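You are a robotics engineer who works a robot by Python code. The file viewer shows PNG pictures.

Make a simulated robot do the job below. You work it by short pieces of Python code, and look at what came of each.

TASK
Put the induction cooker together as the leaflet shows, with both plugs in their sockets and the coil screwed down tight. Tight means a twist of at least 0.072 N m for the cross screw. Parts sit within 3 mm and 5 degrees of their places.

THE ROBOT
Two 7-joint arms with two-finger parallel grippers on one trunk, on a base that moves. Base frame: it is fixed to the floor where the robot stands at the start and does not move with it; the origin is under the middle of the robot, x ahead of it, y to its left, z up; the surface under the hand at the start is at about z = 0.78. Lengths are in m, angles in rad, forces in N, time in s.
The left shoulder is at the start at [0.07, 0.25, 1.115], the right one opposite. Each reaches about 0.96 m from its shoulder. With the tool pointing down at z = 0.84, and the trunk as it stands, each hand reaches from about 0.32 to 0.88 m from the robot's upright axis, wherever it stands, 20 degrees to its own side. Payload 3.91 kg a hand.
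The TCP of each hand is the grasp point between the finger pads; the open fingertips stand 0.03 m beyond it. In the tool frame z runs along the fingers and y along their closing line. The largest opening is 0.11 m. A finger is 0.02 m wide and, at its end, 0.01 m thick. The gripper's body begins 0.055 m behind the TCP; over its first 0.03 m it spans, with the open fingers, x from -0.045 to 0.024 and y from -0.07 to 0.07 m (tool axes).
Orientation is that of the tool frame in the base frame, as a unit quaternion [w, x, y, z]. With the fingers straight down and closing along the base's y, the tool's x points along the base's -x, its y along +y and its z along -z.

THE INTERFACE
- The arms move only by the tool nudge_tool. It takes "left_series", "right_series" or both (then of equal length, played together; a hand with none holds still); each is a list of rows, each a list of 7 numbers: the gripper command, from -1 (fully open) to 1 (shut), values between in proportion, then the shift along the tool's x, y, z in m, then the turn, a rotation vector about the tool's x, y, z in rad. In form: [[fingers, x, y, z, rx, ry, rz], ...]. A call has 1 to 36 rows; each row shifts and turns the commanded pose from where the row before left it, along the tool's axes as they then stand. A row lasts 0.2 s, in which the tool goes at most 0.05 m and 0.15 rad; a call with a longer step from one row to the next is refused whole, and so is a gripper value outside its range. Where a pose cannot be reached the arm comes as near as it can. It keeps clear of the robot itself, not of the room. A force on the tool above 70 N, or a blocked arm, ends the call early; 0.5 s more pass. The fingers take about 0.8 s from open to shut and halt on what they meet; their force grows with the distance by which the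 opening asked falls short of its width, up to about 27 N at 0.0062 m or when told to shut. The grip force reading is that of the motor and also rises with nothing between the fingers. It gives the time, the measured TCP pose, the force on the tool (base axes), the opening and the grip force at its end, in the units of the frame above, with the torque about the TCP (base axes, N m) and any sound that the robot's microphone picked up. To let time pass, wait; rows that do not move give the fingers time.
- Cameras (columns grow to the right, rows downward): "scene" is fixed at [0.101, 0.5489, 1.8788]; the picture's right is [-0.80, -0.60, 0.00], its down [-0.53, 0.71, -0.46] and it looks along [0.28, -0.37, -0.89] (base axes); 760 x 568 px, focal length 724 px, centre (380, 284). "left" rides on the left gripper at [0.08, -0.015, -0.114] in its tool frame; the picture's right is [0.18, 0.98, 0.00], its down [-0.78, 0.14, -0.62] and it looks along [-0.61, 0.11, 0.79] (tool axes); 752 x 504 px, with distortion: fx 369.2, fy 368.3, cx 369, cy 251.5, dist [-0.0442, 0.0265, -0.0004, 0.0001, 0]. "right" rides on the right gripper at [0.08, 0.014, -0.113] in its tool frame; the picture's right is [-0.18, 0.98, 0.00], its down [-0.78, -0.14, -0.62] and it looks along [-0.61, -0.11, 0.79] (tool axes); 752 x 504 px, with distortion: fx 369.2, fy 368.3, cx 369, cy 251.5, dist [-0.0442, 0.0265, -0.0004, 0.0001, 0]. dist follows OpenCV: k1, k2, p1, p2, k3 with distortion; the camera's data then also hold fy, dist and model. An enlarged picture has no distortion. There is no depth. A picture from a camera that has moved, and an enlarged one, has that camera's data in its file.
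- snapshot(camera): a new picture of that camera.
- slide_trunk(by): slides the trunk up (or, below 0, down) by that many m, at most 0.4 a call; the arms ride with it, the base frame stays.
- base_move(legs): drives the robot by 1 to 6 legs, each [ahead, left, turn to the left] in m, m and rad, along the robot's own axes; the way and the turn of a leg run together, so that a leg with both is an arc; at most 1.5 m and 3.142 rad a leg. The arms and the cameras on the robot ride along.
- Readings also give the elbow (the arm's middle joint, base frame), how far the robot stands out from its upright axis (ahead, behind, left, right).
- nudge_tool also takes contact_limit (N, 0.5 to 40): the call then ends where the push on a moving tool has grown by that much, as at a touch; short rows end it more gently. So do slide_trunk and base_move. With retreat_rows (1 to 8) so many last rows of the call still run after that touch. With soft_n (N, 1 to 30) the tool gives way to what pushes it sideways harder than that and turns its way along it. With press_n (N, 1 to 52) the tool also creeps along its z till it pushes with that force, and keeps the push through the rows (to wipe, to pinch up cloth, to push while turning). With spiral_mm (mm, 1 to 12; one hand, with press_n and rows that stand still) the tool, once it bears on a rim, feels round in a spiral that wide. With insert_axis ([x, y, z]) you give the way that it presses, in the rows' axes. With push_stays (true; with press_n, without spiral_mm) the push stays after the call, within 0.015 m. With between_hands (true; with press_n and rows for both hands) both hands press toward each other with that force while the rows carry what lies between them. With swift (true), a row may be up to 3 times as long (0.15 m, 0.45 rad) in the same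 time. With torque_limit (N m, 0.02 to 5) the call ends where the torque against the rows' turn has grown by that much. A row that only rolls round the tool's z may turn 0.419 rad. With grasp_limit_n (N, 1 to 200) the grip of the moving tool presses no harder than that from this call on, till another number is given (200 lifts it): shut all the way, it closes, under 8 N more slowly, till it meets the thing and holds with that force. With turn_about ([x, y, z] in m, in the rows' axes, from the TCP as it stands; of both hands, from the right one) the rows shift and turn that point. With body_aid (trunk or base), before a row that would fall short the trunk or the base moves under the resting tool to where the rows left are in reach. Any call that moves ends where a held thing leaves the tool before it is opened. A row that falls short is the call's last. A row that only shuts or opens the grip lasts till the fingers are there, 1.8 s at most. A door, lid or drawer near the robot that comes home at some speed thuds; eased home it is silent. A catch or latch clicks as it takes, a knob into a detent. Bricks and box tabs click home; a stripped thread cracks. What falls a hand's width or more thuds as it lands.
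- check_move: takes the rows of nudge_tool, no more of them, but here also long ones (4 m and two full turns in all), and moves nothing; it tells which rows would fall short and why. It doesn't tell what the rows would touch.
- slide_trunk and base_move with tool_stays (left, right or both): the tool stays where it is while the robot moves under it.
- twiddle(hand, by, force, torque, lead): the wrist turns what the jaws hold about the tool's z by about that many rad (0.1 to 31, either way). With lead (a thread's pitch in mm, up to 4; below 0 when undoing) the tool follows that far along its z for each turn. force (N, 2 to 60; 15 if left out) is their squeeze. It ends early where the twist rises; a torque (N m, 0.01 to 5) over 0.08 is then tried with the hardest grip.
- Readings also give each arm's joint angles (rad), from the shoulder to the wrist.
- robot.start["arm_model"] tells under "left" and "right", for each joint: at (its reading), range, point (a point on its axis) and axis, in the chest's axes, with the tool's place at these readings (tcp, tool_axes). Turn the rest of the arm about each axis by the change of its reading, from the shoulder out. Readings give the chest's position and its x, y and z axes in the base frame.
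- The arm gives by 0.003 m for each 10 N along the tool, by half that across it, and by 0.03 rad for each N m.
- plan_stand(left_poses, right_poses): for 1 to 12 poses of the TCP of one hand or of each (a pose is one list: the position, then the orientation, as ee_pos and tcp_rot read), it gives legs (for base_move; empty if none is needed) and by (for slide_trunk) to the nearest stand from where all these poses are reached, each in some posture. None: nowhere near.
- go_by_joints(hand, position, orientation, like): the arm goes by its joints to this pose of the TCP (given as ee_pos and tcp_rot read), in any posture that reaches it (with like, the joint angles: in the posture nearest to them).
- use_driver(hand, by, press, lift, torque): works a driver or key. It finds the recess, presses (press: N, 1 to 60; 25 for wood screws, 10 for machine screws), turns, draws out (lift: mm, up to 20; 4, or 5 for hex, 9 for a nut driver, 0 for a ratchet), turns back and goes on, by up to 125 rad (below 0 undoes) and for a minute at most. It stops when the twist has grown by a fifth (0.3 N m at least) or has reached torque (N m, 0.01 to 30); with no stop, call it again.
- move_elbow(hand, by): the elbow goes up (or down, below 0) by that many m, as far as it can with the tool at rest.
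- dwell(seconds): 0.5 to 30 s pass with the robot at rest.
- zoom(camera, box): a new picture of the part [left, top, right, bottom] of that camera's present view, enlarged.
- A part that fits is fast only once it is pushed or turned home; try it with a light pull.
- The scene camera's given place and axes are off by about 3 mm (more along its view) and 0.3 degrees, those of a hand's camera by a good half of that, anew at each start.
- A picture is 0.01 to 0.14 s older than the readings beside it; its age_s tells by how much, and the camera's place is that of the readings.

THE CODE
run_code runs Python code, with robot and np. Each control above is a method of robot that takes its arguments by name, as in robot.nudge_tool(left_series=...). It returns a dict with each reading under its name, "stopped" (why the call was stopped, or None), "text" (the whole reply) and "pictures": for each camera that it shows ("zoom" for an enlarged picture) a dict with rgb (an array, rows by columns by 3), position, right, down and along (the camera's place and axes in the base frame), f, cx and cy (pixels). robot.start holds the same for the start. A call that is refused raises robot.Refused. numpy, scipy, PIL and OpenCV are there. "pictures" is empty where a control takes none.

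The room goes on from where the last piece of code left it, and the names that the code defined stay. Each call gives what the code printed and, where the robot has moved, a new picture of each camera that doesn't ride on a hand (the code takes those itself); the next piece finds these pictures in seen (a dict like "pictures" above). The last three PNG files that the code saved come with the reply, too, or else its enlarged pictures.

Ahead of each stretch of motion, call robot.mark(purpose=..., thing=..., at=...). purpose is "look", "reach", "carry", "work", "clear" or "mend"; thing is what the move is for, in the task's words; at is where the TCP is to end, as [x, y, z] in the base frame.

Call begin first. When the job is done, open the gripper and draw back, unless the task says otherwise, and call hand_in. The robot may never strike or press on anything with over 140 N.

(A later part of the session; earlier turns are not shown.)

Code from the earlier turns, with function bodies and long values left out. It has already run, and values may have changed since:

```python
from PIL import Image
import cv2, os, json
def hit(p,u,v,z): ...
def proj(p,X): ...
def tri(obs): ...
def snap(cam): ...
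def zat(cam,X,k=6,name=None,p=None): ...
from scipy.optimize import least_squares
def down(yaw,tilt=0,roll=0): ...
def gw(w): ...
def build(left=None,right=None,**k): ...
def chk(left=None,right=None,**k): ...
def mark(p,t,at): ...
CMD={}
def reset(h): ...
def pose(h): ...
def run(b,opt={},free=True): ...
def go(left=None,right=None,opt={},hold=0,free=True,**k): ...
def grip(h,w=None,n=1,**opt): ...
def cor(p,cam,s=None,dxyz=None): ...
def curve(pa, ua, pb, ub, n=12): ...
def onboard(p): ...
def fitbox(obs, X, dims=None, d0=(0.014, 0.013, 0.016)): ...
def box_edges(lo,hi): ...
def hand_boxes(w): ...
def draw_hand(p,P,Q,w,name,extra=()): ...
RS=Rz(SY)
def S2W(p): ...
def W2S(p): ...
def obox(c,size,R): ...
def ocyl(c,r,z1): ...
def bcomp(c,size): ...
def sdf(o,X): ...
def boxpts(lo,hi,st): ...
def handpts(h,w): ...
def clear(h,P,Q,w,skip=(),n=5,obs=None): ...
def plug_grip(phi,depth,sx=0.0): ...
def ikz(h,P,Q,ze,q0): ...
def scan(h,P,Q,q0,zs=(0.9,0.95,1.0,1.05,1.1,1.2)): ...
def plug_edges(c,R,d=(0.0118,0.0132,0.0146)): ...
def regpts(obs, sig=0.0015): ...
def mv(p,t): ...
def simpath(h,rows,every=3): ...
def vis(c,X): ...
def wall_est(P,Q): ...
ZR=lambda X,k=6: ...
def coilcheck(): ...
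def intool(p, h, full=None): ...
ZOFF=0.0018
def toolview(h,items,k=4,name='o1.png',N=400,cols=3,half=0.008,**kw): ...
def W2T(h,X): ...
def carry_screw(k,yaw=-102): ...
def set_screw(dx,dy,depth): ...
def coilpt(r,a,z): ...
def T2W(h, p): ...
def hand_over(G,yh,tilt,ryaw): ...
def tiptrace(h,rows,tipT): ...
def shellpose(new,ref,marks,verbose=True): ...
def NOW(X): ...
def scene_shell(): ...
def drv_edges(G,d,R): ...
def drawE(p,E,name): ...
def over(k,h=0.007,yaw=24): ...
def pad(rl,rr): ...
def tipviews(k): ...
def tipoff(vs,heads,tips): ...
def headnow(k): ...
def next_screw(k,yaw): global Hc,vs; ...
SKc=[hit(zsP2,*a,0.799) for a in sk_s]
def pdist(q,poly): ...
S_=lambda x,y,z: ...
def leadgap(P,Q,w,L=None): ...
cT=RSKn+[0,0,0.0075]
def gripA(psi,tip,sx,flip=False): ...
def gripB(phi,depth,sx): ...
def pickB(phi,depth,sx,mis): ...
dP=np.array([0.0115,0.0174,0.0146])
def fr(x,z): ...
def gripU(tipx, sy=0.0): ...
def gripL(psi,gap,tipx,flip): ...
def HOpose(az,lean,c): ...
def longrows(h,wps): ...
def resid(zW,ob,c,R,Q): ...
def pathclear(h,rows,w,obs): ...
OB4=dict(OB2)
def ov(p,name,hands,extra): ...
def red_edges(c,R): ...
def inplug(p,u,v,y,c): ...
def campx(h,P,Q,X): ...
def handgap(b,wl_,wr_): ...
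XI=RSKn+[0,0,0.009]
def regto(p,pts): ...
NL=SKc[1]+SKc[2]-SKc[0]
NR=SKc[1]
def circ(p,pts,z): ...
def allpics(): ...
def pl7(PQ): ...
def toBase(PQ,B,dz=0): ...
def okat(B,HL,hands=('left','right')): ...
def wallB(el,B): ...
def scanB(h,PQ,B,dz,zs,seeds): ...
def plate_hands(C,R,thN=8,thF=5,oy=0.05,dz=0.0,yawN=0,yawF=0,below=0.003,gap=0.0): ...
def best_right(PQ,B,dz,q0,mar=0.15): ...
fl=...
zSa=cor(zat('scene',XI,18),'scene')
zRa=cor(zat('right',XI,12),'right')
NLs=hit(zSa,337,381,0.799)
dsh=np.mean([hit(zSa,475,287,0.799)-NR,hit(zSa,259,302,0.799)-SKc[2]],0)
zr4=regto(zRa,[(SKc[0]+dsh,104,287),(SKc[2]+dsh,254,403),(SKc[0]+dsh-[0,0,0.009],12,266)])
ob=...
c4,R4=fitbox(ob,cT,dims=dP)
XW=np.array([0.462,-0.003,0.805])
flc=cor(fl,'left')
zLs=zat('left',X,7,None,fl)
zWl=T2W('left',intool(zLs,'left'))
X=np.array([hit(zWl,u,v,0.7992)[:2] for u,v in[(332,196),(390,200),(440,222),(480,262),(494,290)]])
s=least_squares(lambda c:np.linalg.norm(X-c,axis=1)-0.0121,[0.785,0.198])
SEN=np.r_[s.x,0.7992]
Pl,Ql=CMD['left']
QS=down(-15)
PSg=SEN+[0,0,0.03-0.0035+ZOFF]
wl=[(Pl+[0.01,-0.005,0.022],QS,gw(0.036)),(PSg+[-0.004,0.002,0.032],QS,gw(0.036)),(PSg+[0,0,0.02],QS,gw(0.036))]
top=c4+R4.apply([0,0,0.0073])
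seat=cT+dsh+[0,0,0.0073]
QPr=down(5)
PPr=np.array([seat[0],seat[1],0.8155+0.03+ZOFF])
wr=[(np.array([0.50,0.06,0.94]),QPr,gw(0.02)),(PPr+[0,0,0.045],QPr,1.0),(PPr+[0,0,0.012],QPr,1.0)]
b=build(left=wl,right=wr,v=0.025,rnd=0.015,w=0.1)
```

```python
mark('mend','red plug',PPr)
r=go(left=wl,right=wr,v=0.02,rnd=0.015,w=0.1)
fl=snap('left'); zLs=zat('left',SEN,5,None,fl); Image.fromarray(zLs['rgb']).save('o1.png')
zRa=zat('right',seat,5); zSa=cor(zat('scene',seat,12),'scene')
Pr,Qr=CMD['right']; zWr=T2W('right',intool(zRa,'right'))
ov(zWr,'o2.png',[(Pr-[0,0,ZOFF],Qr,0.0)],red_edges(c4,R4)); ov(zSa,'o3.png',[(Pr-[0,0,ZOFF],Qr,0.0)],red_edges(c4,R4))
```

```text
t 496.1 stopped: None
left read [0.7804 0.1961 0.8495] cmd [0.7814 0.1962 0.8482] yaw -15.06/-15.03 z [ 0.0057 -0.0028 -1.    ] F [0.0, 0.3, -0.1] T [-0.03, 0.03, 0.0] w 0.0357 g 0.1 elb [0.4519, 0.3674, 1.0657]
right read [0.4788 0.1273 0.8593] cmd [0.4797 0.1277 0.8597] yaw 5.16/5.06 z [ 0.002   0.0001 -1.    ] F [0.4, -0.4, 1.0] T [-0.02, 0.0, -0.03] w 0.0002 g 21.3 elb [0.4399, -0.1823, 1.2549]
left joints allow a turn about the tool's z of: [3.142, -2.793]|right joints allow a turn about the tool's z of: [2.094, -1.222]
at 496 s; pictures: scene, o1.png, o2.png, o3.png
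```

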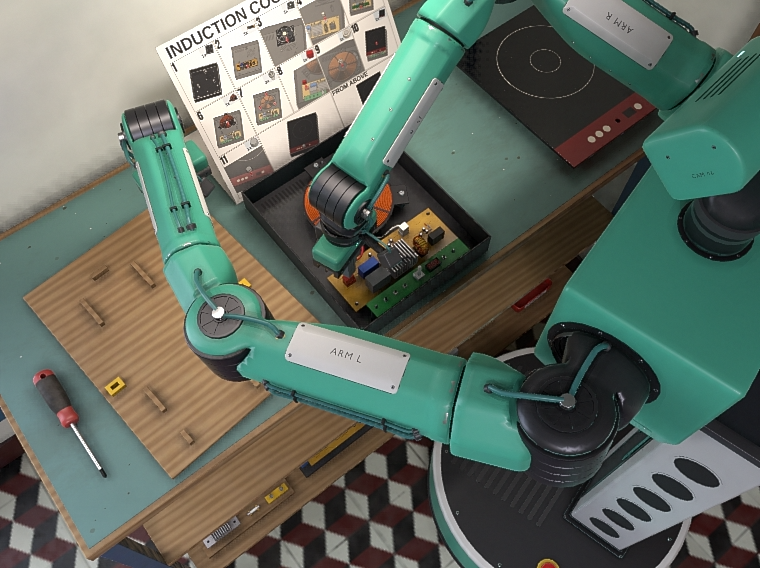

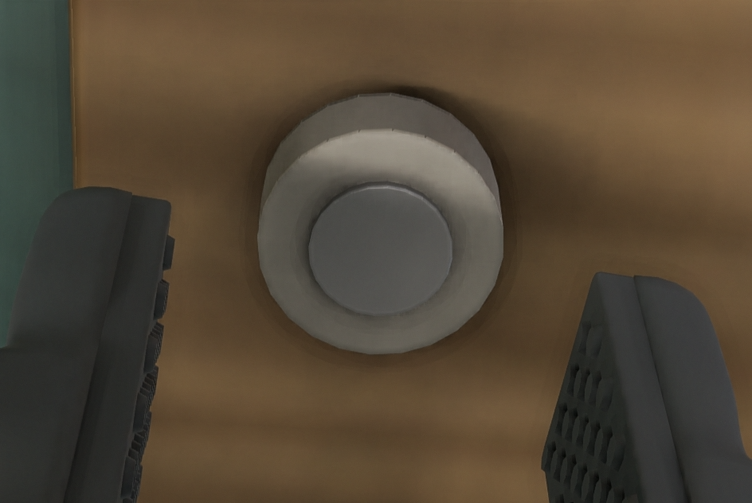

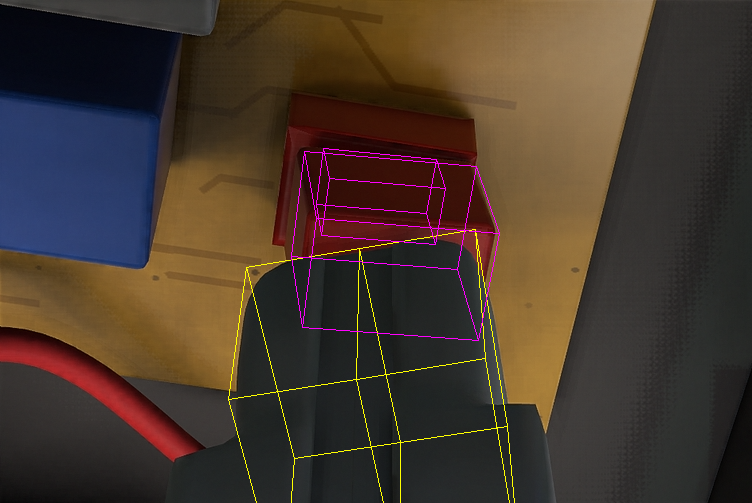

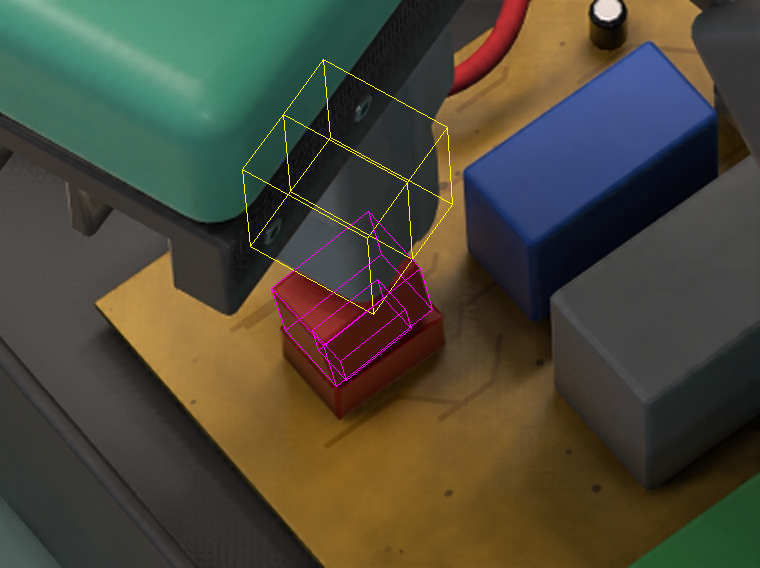

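```python
Pr,Qr=CMD['right']; mark('mend','red plug',PPr-[0,0,0.002])
r=go(right=[(np.array([PPr[0],PPr[1]-0.0008,Pr[2]-0.004]),Qr,1.0),(PPr+[0,-0.0008,-0.003],Qr,1.0)],v=0.003,rnd=0.001,opt={'contact_limit':3})
Pr,Qr=CMD['right']; dy=Qr.inv().apply(RS.apply([0,-0.0003,0]))
rows=[[1.0,float(dy[0]),float(dy[1]),0,0,0,0]]*4+[[1.0,0,0,0,0,0,0]]*4
r=run({'right_series':rows},{'press_n':18}); print(Pr-CMD['right'][0])
zRa=zat('right',seat,5); zSa=cor(zat('scene',seat,16),'scene'); Image.fromarray(zRa['rgb']).save('o1.png'); Image.fromarray(zSa['rgb']).save('o2.png')
```

```text
t 497.9 stopped: stopped in row 6 (right hand): the force on the tool changed by as much as was asked; the commanded pose now lies on the row's line, as far along as the tool got
right read [0.4792 0.1253 0.8482] cmd [0.4798 0.1252 0.8482] yaw 5.16/5.11 z [ 0.0001 -0.002  -1.    ] F [-0.5, 0.3, -0.3] T [-0.02, -0.03, 0.0] w 0.0002 g 21.4 elb [0.4419, -0.182, 1.2511]
right joints allow a turn about the tool's z of: [2.094, -1.222]|stopped in row 6 (right hand): the force on the tool changed by as much as was asked; the commanded pose now lies on the row's line, as far along as the tool got
t 499.7 stopped: None
right read [0.4788 0.1244 0.8451] cmd [0.4798 0.1242 0.8455] yaw 5.16/5.06 z [ 0.002   0.0001 -1.    ] F [-1.7, -2.5, 19.1] T [-0.06, 0.06, 0.0] w 0.0002 g 20.9 elb [0.4415, -0.1823, 1.2441]
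right joints allow a turn about the tool's z of: [2.094, -1.222]|left_mean force: [0.09, 0.24, -0.01]|right_mean force: [-1.54, -2.85, 17.53]
[-0.      0.001   0.0027]
at 500 s; pictures: scene, o1.png, o2.png
```

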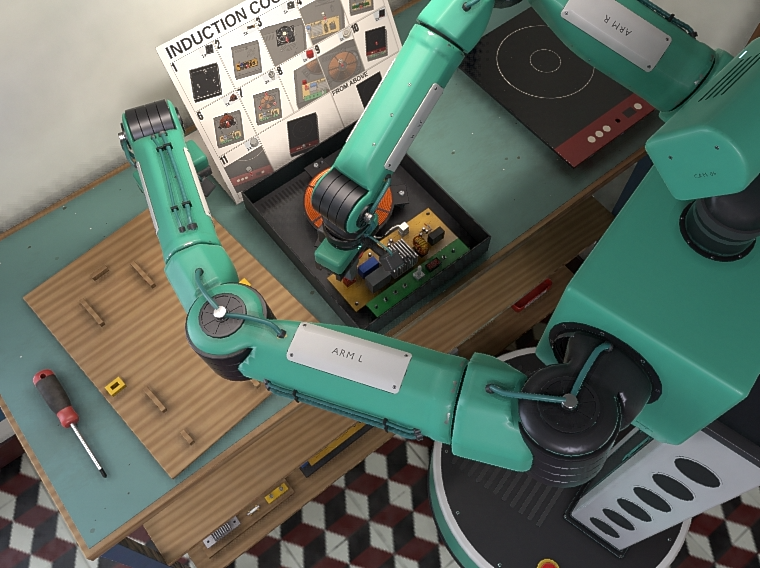

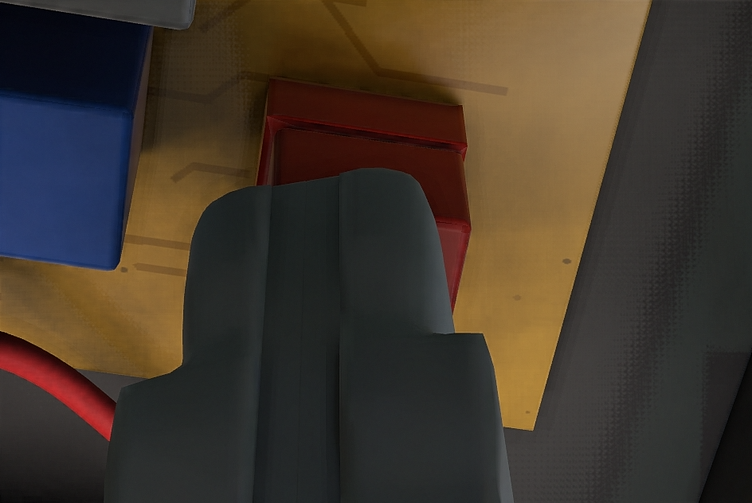

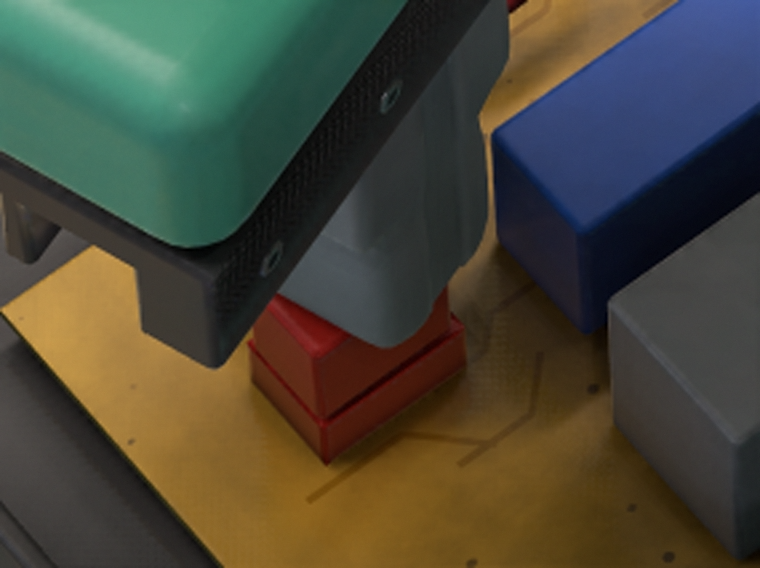

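```python
print(r['text'][-200:])
Pr,Qr=CMD['right']; mark('clear','red plug',Pr+[0,0,0.035])
r=go(right=[(Pr+[0,0,0.04],Qr,1.0)],v=0.012,free=False); reset('right')
zRa=cor(zat('right',seat,7),'right'); zSa=cor(zat('scene',seat,18),'scene'); Image.fromarray(zRa['rgb']).save('o1.png'); Image.fromarray(zSa['rgb']).save('o2.png')
```

```text
ing: [0.0026, 0.001, 0.0]
stands out: [0.832, 0.29, 0.445, 0.316]
chest position: [0.0044, 0.0002, 1.1144]
chest axes: [[1.0, 0.0, -0.0031], [0.0, 1.0, -0.0004], [0.0031, 0.0004, 1.0]]
stops so far: 1
t 501.2 stopped: None
right read [0.4778 0.1238 0.8779] cmd [0.4798 0.1242 0.8855] yaw 5.16/5.06 z [ 0.002   0.0001 -1.    ] F [-0.3, -0.2, -0.1] T [0.01, -0.01, 0.0] w 0.0002 g 21.6 elb [0.4359, -0.1913, 1.261]
right joints allow a turn about the tool's z of: [2.094, -1.222]
at 501 s; pictures: scene, o1.png, o2.png
```

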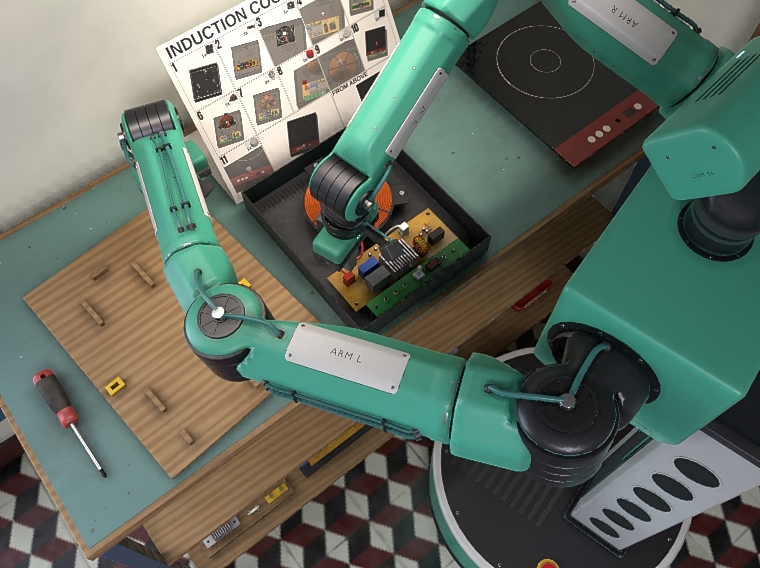

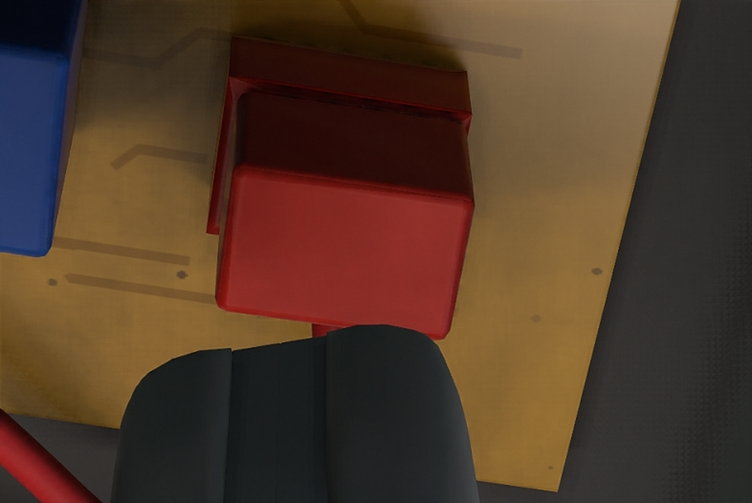

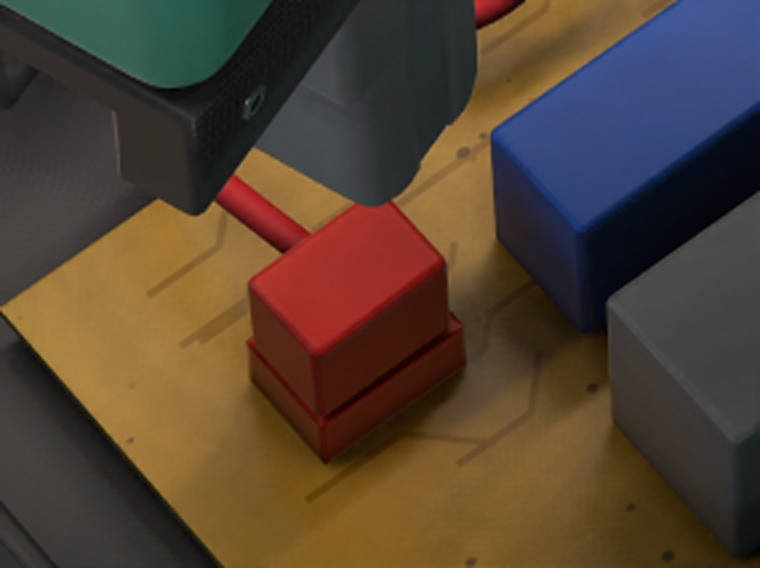

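```python
dsh=np.mean([hit(zSa,463,328,0.799)-NR,hit(zSa,247,342,0.799)-SKc[2]],0); print('shell shift',dsh)
zr4=regto(zRa,[(NR+dsh,228,78),(NL+dsh,472,116),(SKc[0]+dsh,206,233)])
ob=[(zSa,(-1,-1,1),447,263),(zSa,(-1,1,1),315,357),(zSa,(1,1,1),248,284),(zSa,(-1,-1,-1),451,331),(zSa,(-1,1,-1),324,419),(zSa,(1,1,-1),256,349),
(zr4,(-1,-1,1),234,164),(zr4,(-1,1,1),475,200),(zr4,(1,1,1),449,342),(zr4,(1,-1,1),215,309),(zr4,(-1,-1,-1),240,89),(zr4,(-1,1,-1),466,122)]
c4,R4=fitbox(ob,cT,dims=dP); print('centre - seat',np.round(RS.inv().apply(c4-cT-dsh)*1000,1),'rot (shell axes)',np.degrees((RS.inv()*R4).as_rotvec()).round(1))
def sharp(p,box,k=2): 
    im=p['rgb'][box[1]:box[3],box[0]:box[2]]; return (255*(cv2.resize(im,None,fx=k,fy=k,interpolation=cv2.INTER_CUBIC)/255.)**0.6).astype('uint8')
zw=zat('scene',XW,18)
Image.fromarray(np.hstack([sharp(zSa,(220,180,500,480)),sharp(zw,(220,110,500,410))])).save('o1.png')
```

```text
shell shift [-0.0002 -0.0018  0.    ]
[[-0.4, 2.6, -0.3], [-0.4, 2.2, -0.1], [-0.5, 2.6, -0.4]]
rms 0.2383753001659104 c [0.4793 0.128  0.8068] dims [0.014 0.013 0.016]
lead [ 0.9722 -0.234  -0.0086] across [ 0.234   0.9722 -0.0004] up [ 0.0085 -0.0016  1.    ]
centre - seat [-0.4  0.5  0.3] rot (shell axes) [-0.   0.5  1.3]
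at 501 s; pictures: o1.png
```

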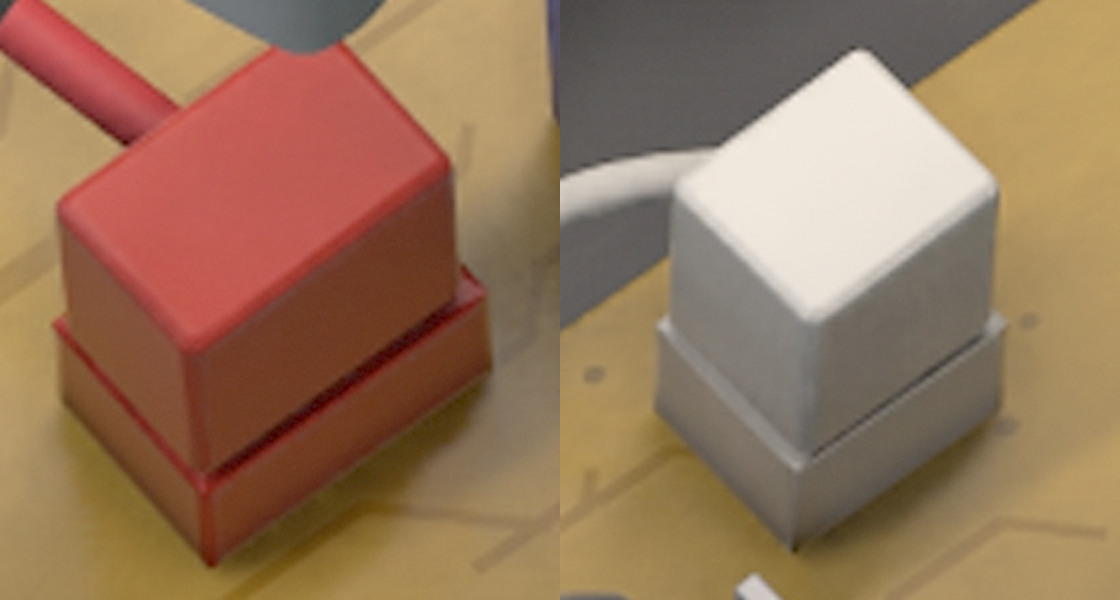

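```python
Pr,Qr=CMD['right']; ctop=c4*[1,1,0]+[0,0,0.8141]
# where the right camera sees the plug, in the hand's own terms
zWr=T2W('right',intool(zat('right',seat,7),'right'))
ce=np.mean([hit(zWr,u,v,0.8141) for u,v in[(234,164),(475,200),(449,342),(215,309)]],0); print(ctop,ce)
QPt=down(75.5); PPt=np.array([ctop[0],ctop[1],0.8467-0.0025])
wr=[(np.array([PPt[0],PPt[1],Pr[2]-0.008]),QPt,gw(0.022)),(PPt+[0,0,0.008],QPt,gw(0.022))]
b=build(right=wr,v=0.012,rnd=0.006,w=0.14); simpath('right',b['right_series']); pathclear('right',b['right_series'],0.022,OB4); handgap(b,0.036,0.022)
c=chk(right=wr,v=0.012,rnd=0.006,w=0.14); print(clear('right',PPt-[0,0,ZOFF],QPt,0.022,obs=OB4,n=3))
```

```text
[0.4793 0.128  0.8141] [0.4783 0.1261 0.8141]
elbow z min/end 1.206 1.206 wall min/end 0.368 0.372 ikerr 0.00 [ 1.83 -0.07 -2.03  1.61 -1.3   1.1  -2.9 ]
right [(32.1, 'fing', 'blue'), (31.5, 'fing', 'blue'), (30.6, 'fing', 'blue'), (29.8, 'fing', 'blue'), (28.8, 'fing', 'gray'), (27.5, 'fing', 'gray'), (26.2, 'fing', 'gray'), (24.7, 'fing', 'gray'), (23.1, 'fing', 'gray'), (21.4, 'fing', 'gray'), (14.7, 'fing', 'gray'), (8.5, 'fing', 'gray'), (6.5, 'fing', 'gray')]
hand gap [145, 148, 149, 147, 141, 133, 124, 117, 112, 110, 109, 109, 110]
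rows 13
every row is in reach
[(6.0, 'fing', 'gray'), (10.2, 'fing', 'blue'), (14.1, 'fing', 'rsock')]
at 501 s; pictures: scene, 1161_zoom.png
```

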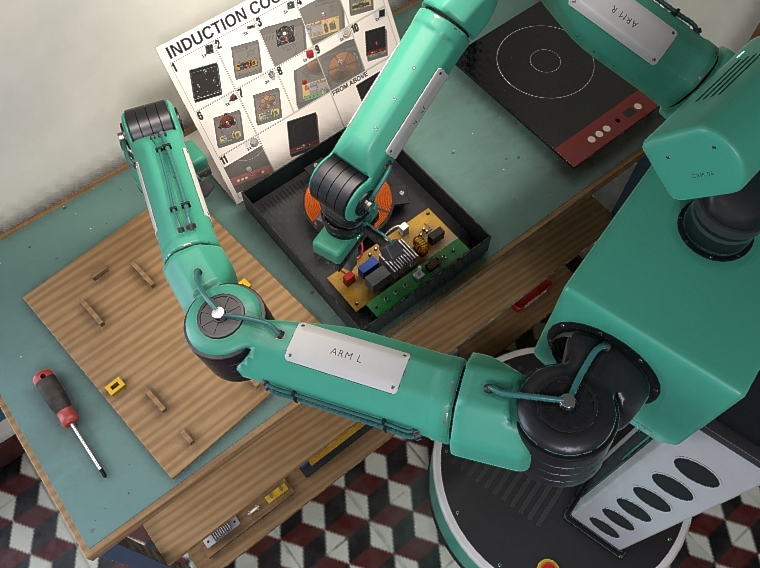

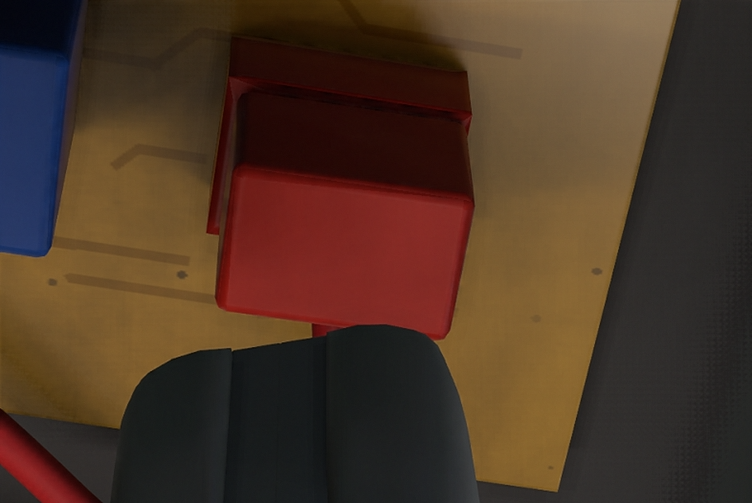

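```python
PPt=np.array([0.4786,0.1268,0.8467-0.0025]); mark('reach','red plug',PPt)
wr=[(np.array([PPt[0],PPt[1],Pr[2]-0.012]),QPt,gw(0.022)),(PPt,QPt,gw(0.022))]
r=go(right=wr,v=0.008,rnd=0.005,w=0.14)
zRa=zat('right',ctop,7); Image.fromarray(zRa['rgb']).save('o1.png'); zSa=cor(zat('scene',seat,16),'scene'); Image.fromarray(zSa['rgb']).save('o2.png')
```

```text
t 504.3 stopped: None
right read [0.4784 0.1273 0.8445] cmd [0.4785 0.1273 0.8446] yaw 75.46/75.48 z [-0.0004 -0.0028 -1.    ] F [0.4, -0.6, -0.2] T [0.0, 0.03, -0.02] w 0.022 g 0.0 elb [0.4587, -0.2018, 1.2038]
right joints allow a turn about the tool's z of: [3.491, 0.0]
at 504 s; pictures: scene, o1.png, o2.png
```

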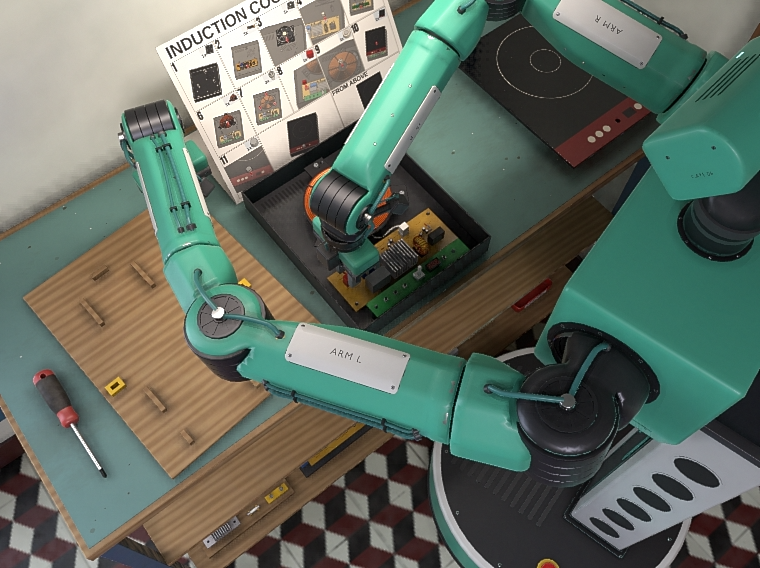

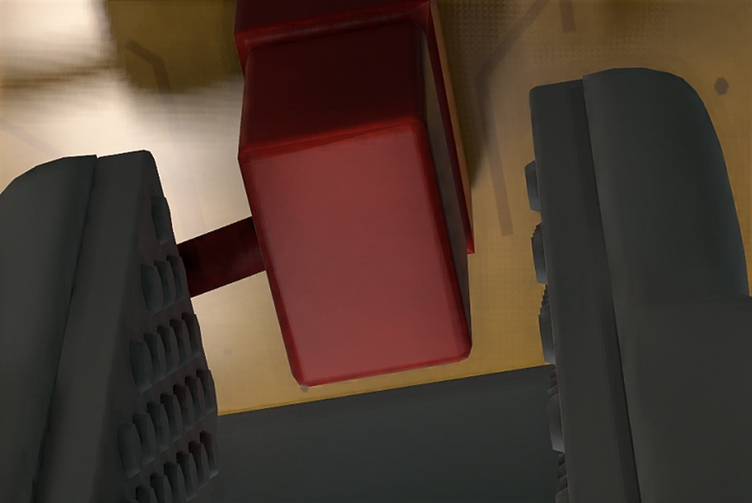

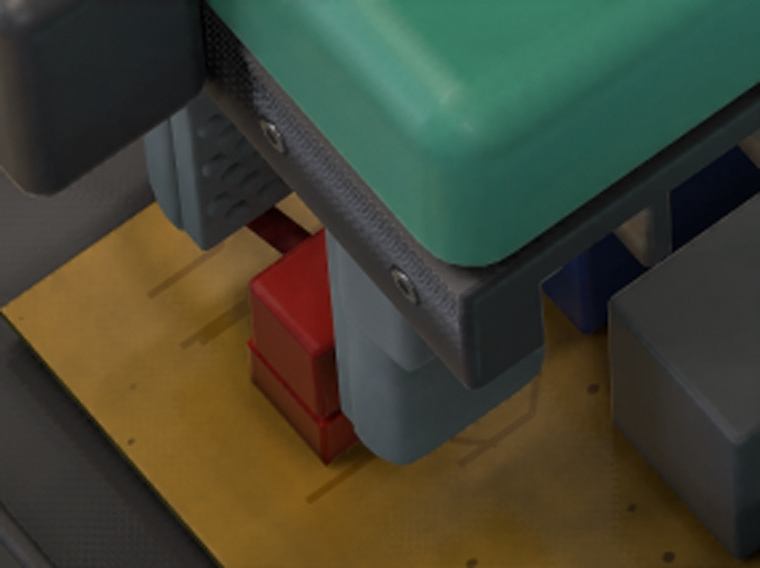

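```python
Pr,Qr=CMD['right']; mark('work','red plug',Pr+[0,0,0.002])
r=grip('right',None,grasp_limit_n=12); f0=np.array(r['right_force'])
rows=[[1.0,0,0,-0.0004,0,0,0]]*5+[[1.0,0,0,0,0,0,0]]*3
r=run({'right_series':rows},{'contact_limit':3},free=False); print(r['text'][-260:])
zRa=zat('right',ctop,7); Image.fromarray(zRa['rgb']).save('o1.png'); zSb=cor(zat('scene',seat,16),'scene'); Image.fromarray(zSb['rgb']).save('o2.png')
```

```text
t 505.5 stopped: None
right read [0.4787 0.1283 0.8439] cmd [0.4785 0.1273 0.8446] yaw 75.62/75.48 z [-0.0019 -0.004  -1.    ] F [-0.4, -0.8, -0.7] T [-0.03, 0.03, 0.02] w 0.0113 g 12.1 elb [0.4587, -0.2018, 1.2038]
right joints allow a turn about the tool's z of: [3.491, 0.0]|left_mean force: [-0.11, -0.01, -0.24]|right_mean force: [-0.34, -0.22, 0.16]
t 507.4 stopped: stopped in row 7 (right hand): the held thing left the tool; the commanded pose is now the measured one
right read [0.4791 0.128  0.8452] cmd [0.4787 0.1282 0.8457] yaw 75.62/75.53 z [-0.0035 -0.0053 -1.    ] F [-0.5, 0.0, -0.2] T [-0.04, 0.01, 0.03] w 0.0001 g 1.0 elb [0.4555, -0.2017, 1.2082]
right joints allow a turn about the tool's z of: [3.491, 0.0]|stopped in row 7 (right hand): the held thing left the tool; the commanded pose is now the measured one|left_mean force: [-0.38, 0.13, 0.22]|right_mean force: [0.11, -0.41, 0.12]
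3, 0.29, 0.446, 0.313]
chest position: [0.0062, 0.001, 1.1129]
chest axes: [[1.0, 0.0, -0.0048], [0.0, 1.0, -0.0011], [0.0048, 0.0011, 1.0]]
stops so far: 1
stopped in row 7 (right hand): the held thing left the tool; the commanded pose is now the measured one
at 507 s; pictures: scene, o1.png, o2.png
```

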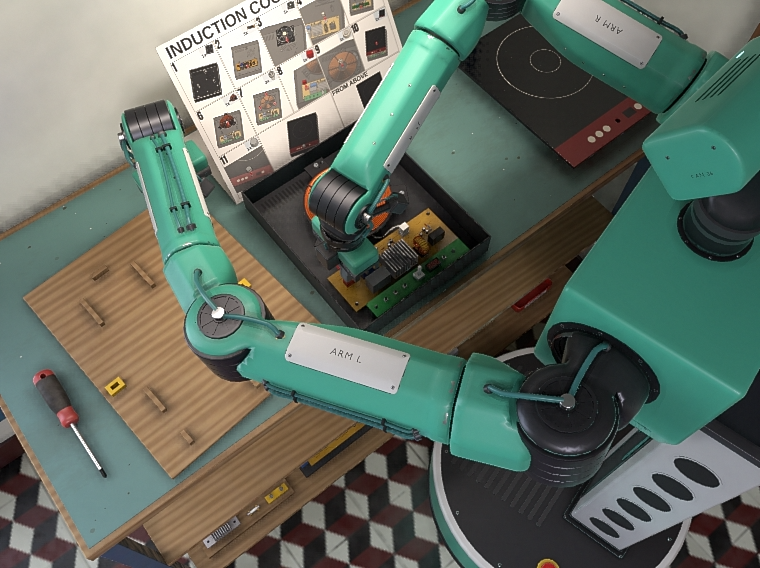

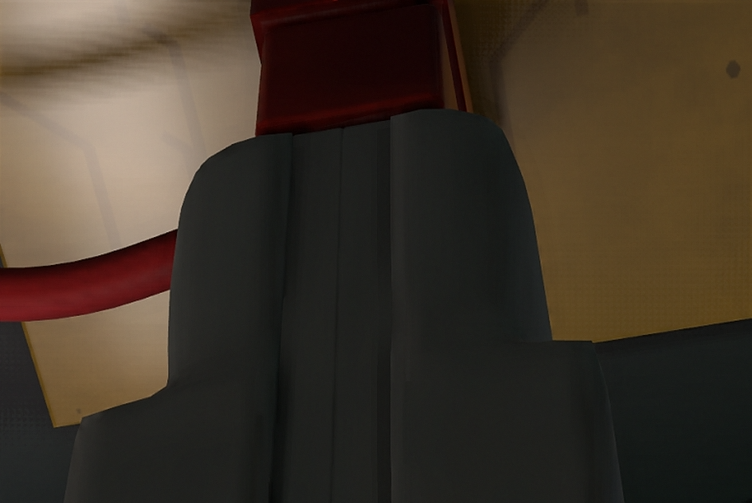

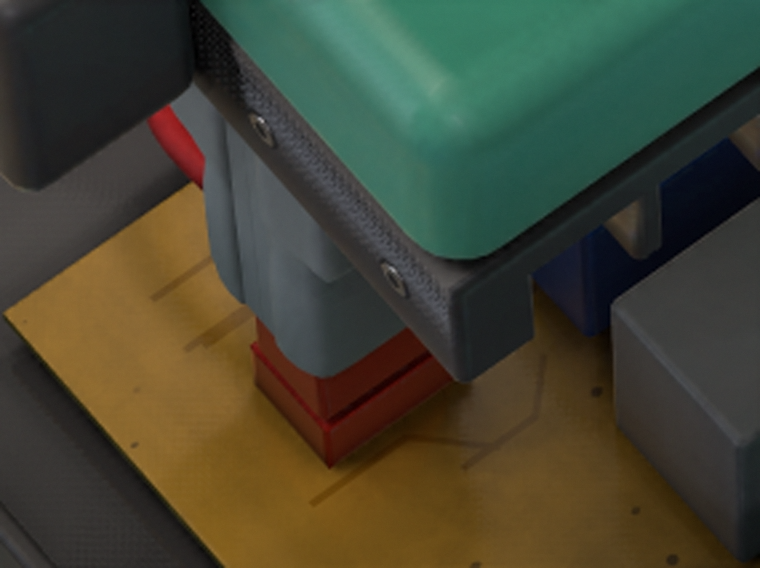

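```python
Pr,Qr=CMD['right']; Pl,Ql=CMD['left']
zLs=zat('left',SEN,5); zWl=T2W('left',intool(zLs,'left')); Image.fromarray(zLs['rgb']).save('o1.png')
def fitcirc(p,c0,r0,z,sign=0,rng=0.0015,n=48,skip=None):
    g=cv2.GaussianBlur(p['rgb'].astype('float32'),(0,0),1.0); pts=[]
    for a in np.linspace(0,2*np.pi,n,endpoint=False):
        if skip and skip(np.degrees(a)): continue
        rr=np.linspace(r0-rng,r0+rng,41); X=np.c_[c0[0]+rr*np.cos(a),c0[1]+rr*np.sin(a),np.full(41,z)]; uv=np.array(proj(p,X),'float32')
        v=cv2.remap(g,uv[None,:,0],uv[None,:,1],cv2.INTER_LINEAR)[0]; d=np.linalg.norm(v[2:]-v[:-2],axis=1); k=np.argmax(d)+1; pts.append(X[k,:2])
    pts=np.array(pts); s=least_squares(lambda c:(np.linalg.norm(pts-c[:2],axis=1)-c[2])*1000,[c0[0],c0[1],r0],loss='cauchy',f_scale=0.15,x_scale=0.001)
    return s.x,float(np.median(np.abs(s.fun)))
for z in(0.798,0.7992,0.8005):
    c0=hit(zWl,381,243,z); print(z,fitcirc(zWl,c0,0.0121,z))
print('left cmd',Pl)
```

```text
0.798 (array([0.7823, 0.1971, 0.012 ]), 0.033895963724820365)
0.7992 (array([0.7817, 0.1972, 0.0119]), 0.03230792716427122)
0.8005 (array([0.781 , 0.1972, 0.0118]), 0.032698684330034755)
left cmd [0.7814 0.1962 0.8482]
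at 507 s; pictures: o1.png
```

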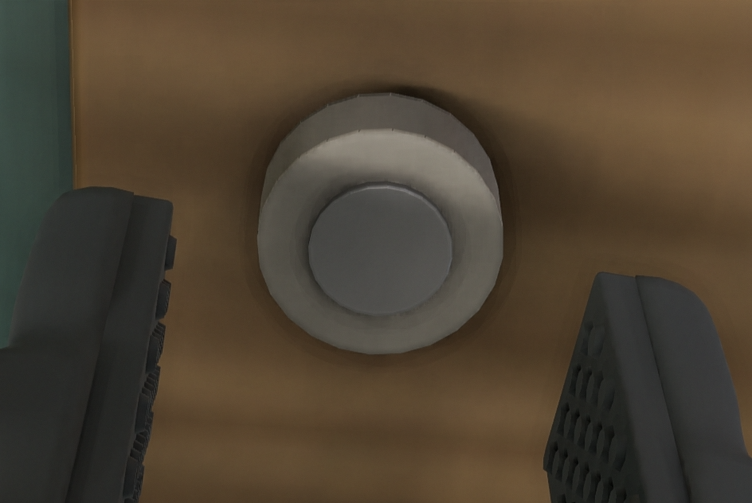

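```python
PSg=np.array([0.7817,0.1972,0.7992-0.004+0.03+ZOFF]); PRk=np.array([0.52,-0.165,1.0]); QRk=down(35,0,-10)
wr=[(Pr+[0,0,0.05],Qr,gw(0.01)),(np.array([0.49,0.03,0.96]),down(58),gw(0.06)),(PRk,QRk,-1)]
b=build(right=wr,v=0.03,rnd=0.02,w=0.1); simpath('right',b['right_series'])
mark('clear','red plug',PRk)
r=go(right=wr,v=0.03,rnd=0.02,w=0.1,opt={'grasp_limit_n':200})
mark('reach','sensor',PSg)
r=go(left=[(PSg+[0,0,0.012],Ql,gw(0.034)),(PSg,Ql,gw(0.034))],v=0.006,rnd=0.003)
zLs=zat('left',SEN,5); Image.fromarray(zLs['rgb']).save('o1.png')
zs2=cor(zat('scene',np.array([0.571,0.013,0.8185]),14),'scene'); Image.fromarray(zs2['rgb']).save('o2.png')
zr2=cor(zat('right',np.array([0.571,0.013,0.8185]),6),'right'); Image.fromarray(zr2['rgb']).save('o3.png')
```

```text
elbow z min/end 1.208 1.266 wall min/end 0.058 0.058 ikerr 0.00 [ 2.11  0.71 -2.06  1.92 -1.06  1.26 -2.73]
t 511.3 stopped: None
right read [ 0.5177 -0.1668  1.0019] cmd [ 0.5189 -0.1659  1.0012] yaw 35.27/35.13 z [-0.0975  0.1488 -0.9841] F [0.5, -0.7, 0.2] T [-0.02, 0.0, 0.0] w 0.1098 g 0.0 elb [0.3418, -0.5039, 1.2632]
right joints allow a turn about the tool's z of: [5.934, -0.349]
t 513.5 stopped: None
left read [0.7807 0.1958 0.8285] cmd [0.7816 0.1971 0.8274] yaw -14.95/-14.99 z [ 0.002  -0.0003 -1.    ] F [-0.5, 1.2, -0.6] T [0.01, 0.0, -0.02] w 0.0336 g 0.0 elb [0.4487, 0.3672, 1.0524]
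left joints allow a turn about the tool's z of: [3.142, -2.793]
at 514 s; pictures: scene, o1.png, o2.png, o3.png
```

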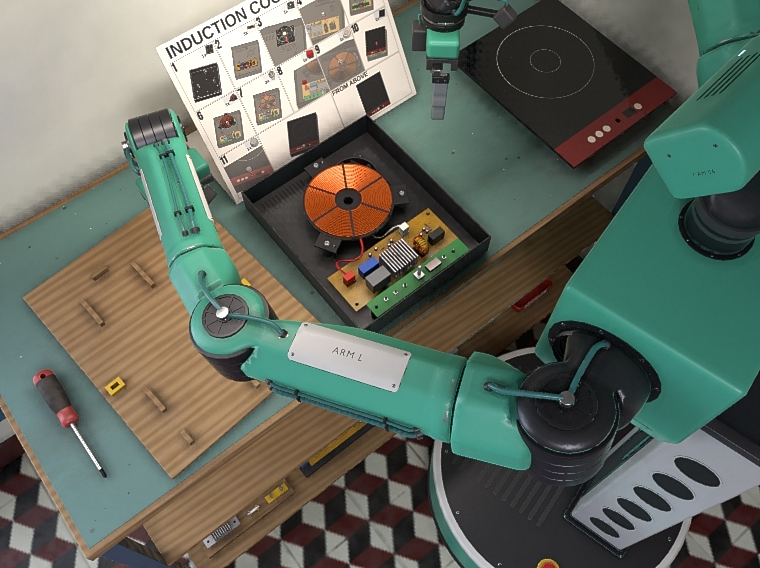

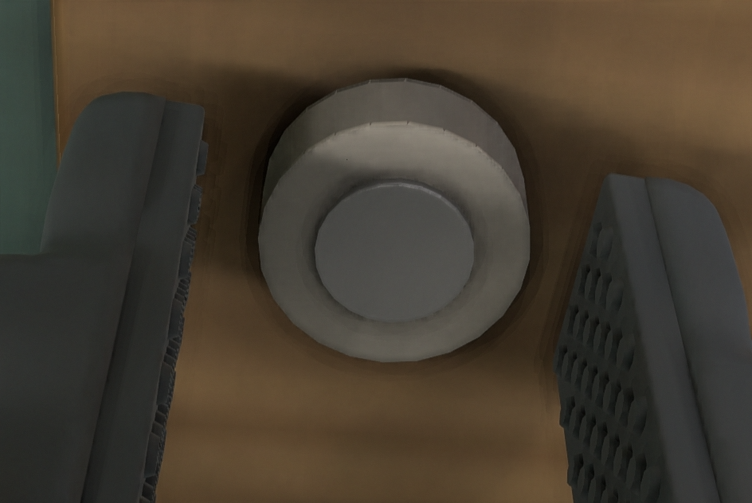

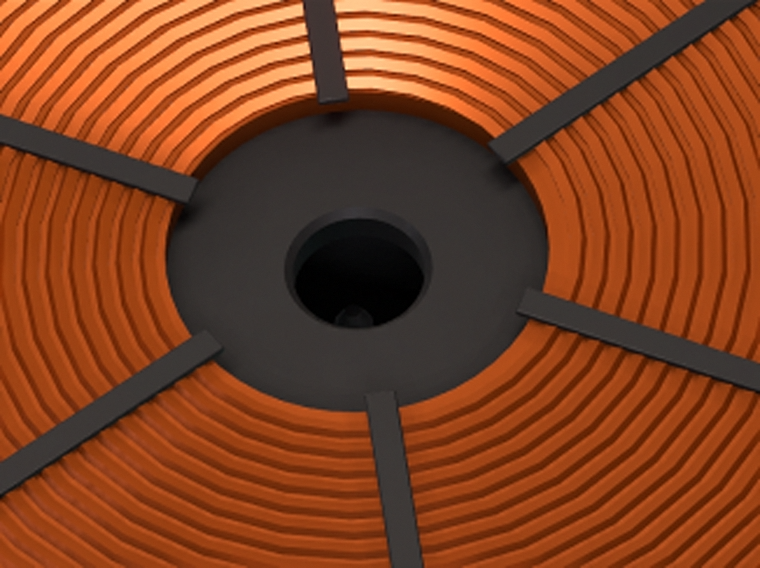

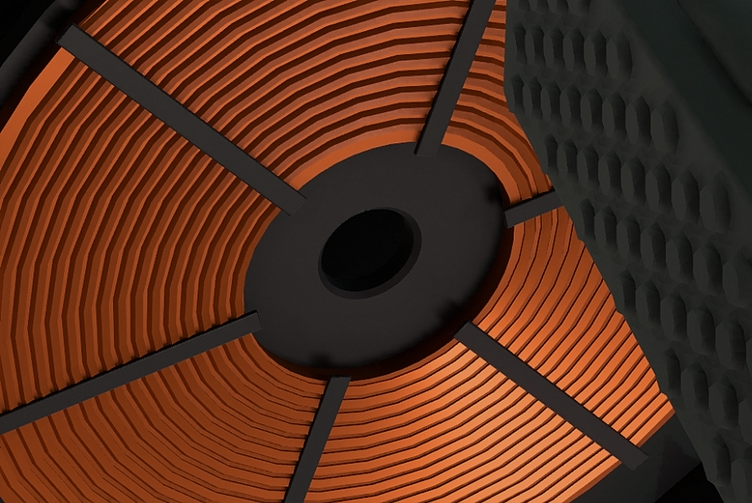

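```python
r=grip('left',None)
zLs=zat('left',SEN,5); Image.fromarray(zLs['rgb']).save('o1.png'); zT=intool(zLs,'left')
for z in(-0.025,-0.026,-0.027): print(z,fitcirc(zT,hit(zT,392,243,z),0.012,z,skip=lambda a:abs(np.sin(np.radians(a)))>0.9))
CH,rh=circ(zs2,[(285,268),(358,205),(433,265),(358,330),(307,223),(411,222),(306,312),(412,311)],0.8185); print('hole',CH,rh)
print('hole by right',circ(zr2,[(318,262),(421,240),(375,207),(358,299),(335,225),(408,212),(402,280),(326,287)],0.8185))
for a,b in[((333,101),(341,378)),((499,152),(297,205)),((522,302),(426,156)),((381,393),(508,216))]:
    for q in[(341,378),(297,205),(426,156),(508,216),(258,323),(464,332)]:
        X,e=tri([(zs2,*a),(zr2,*q)])
        if e[0]<1.5 and 0.818<X[2]<0.83: print(X,e,np.linalg.norm(X[:2]-CH),np.degrees(np.arctan2(*(X[:2]-CH)[::-1])))
```

```text
t 514.1 stopped: None
left read [0.7806 0.1958 0.8283] cmd [0.7816 0.1971 0.8274] yaw -14.95/-14.99 z [ 0.0017 -0.0022 -1.    ] F [0.5, 0.1, 0.2] T [-0.01, -0.02, -0.02] w 0.0225 g 27.0 elb [0.4475, 0.3645, 1.0538]
left joints allow a turn about the tool's z of: [3.142, -2.793]|left_mean force: [0.22, 0.21, -0.28]|right_mean force: [-0.01, 0.02, -0.02]
-0.025 (array([-0.0015, -0.0004,  0.0118]), 0.040689081323041186)
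-0.026 (array([-0.0009, -0.0003,  0.0119]), 0.02318003086627593)
-0.027 (array([-0.0004, -0.0002,  0.012 ]), 0.03414202763367142)
hole [0.5708 0.0123] 0.009351115139624288
hole by right (array([0.5712, 0.0133]), np.float64(0.009419563194914148))
[ 0.587  -0.0026  0.8243] [np.float64(0.6), np.float64(0.6)] 0.02195194128756453 -42.789784304163305
[ 0.5651 -0.009   0.8242] [np.float64(0.2), np.float64(0.2)] 0.022059457887911894 -105.10467593043518
[0.5493 0.0071 0.8243] [np.float64(0.5), np.float64(0.5)] 0.022136521742303815 -166.41572459723466
[0.5545 0.0284 0.8246] [np.float64(0.0), np.float64(0.0)] 0.022960167618264766 135.43968781905878
at 514 s; pictures: scene, o1.png
```

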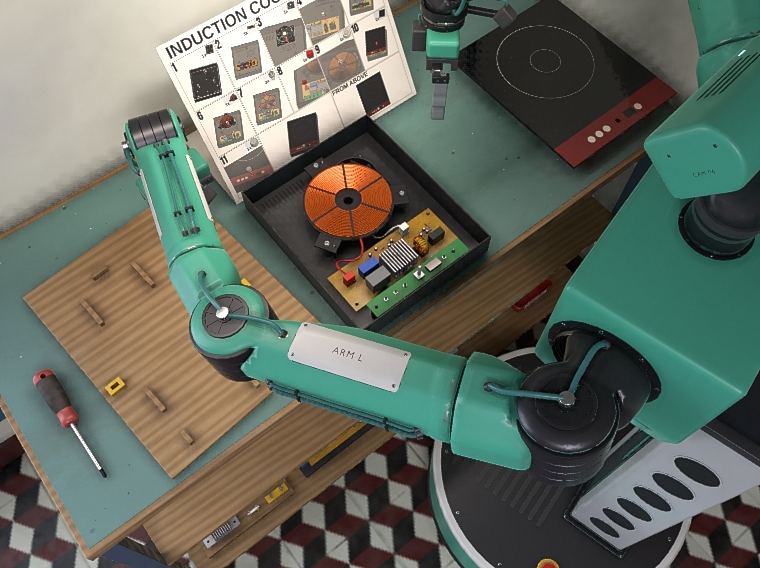

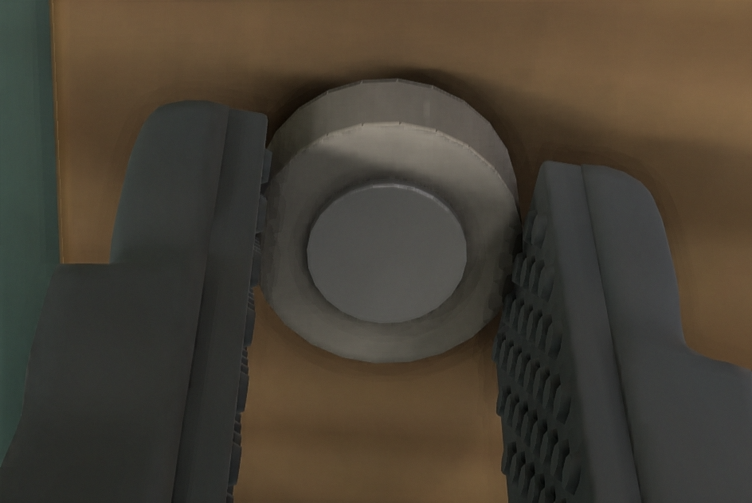

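```python
Pl,Ql=CMD['left']; QH=down(-45); CHW=np.array([0.571,0.0126,0.8185])
PH=np.array([CHW[0],CHW[1],0.875])
wl=[(Pl+[-0.003,0.002,0.04],Ql,1.0),(np.array([0.69,0.185,0.905]),down(-22),1.0),(PH+[0.005,0.005,0.028],QH,1.0),(PH,QH,1.0)]
b=build(left=wl,v=0.025,rnd=0.02,w=0.1); pathclear('left',b['left_series'],0.0225,OB4); handgap(b,0.0225,0.11); simpath('left',b['left_series'])
c=chk(left=wl,v=0.025,rnd=0.02,w=0.1)
if 'every row' in c['text']:
    mark('carry','sensor',PH-[0,0,0.02]); r=go(left=wl,v=0.025,rnd=0.02,w=0.1)
    XH=CHW+[0,0,0.01]
    zLh=zat('left',XH,4.5); zRh=cor(zat('right',XH,6),'right'); zSh=cor(zat('scene',XH,14),'scene')
    Image.fromarray(zLh['rgb']).save('o1.png'); Image.fromarray(zRh['rgb']).save('o2.png'); Image.fromarray(zSh['rgb']).save('o3.png')
```

```text
left [(14.9, 'body', 'leaflet'), (18.5, 'body', 'leaflet'), (33.6, 'body', 'leaflet'), (55.8, 'body', 'leaflet'), (55.8, 'fing', 'wL'), (53.8, 'fing', 'wL'), (47.1, 'fing', 'wL'), (42.8, 'fing', 'wL'), (43.0, 'fing', 'wL'), (42.4, 'fing', 'wL'), (47.0, 'fing', 'wL'), (49.1, 'fing', 'coil'), (48.9, 'fing', 'coil'), (48.6, 'fing', 'coil'), (42.3, 'fing', 'coil'), (28.0, 'fing', 'coil'), (20.4, 'fing', 'coil')]
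hand gap [316, 314, 304, 290, 277, 264, 246, 225, 202, 178, 154, 130, 105, 80, 57, 51, 49]
elbow z min/end 1.056 1.061 wall min/end 0.916 0.917 ikerr 0.00 [ 1.43  0.34 -1.51  1.64  1.44 -1.59  0.51]
rows 17
every row is in reach
t 517.8 stopped: None
left read [0.57   0.0115 0.8761] cmd [0.5704 0.0125 0.8751] yaw -45.03/-44.97 z [ 0.0037 -0.0015 -1.    ] F [0.4, 0.5, 0.7] T [-0.01, 0.0, 0.0] w 0.0225 g 26.7 elb [0.4512, 0.3658, 1.063]
left joints allow a turn about the tool's z of: [3.491, -2.443]
at 518 s; pictures: scene, o1.png, o2.png, o3.png
```

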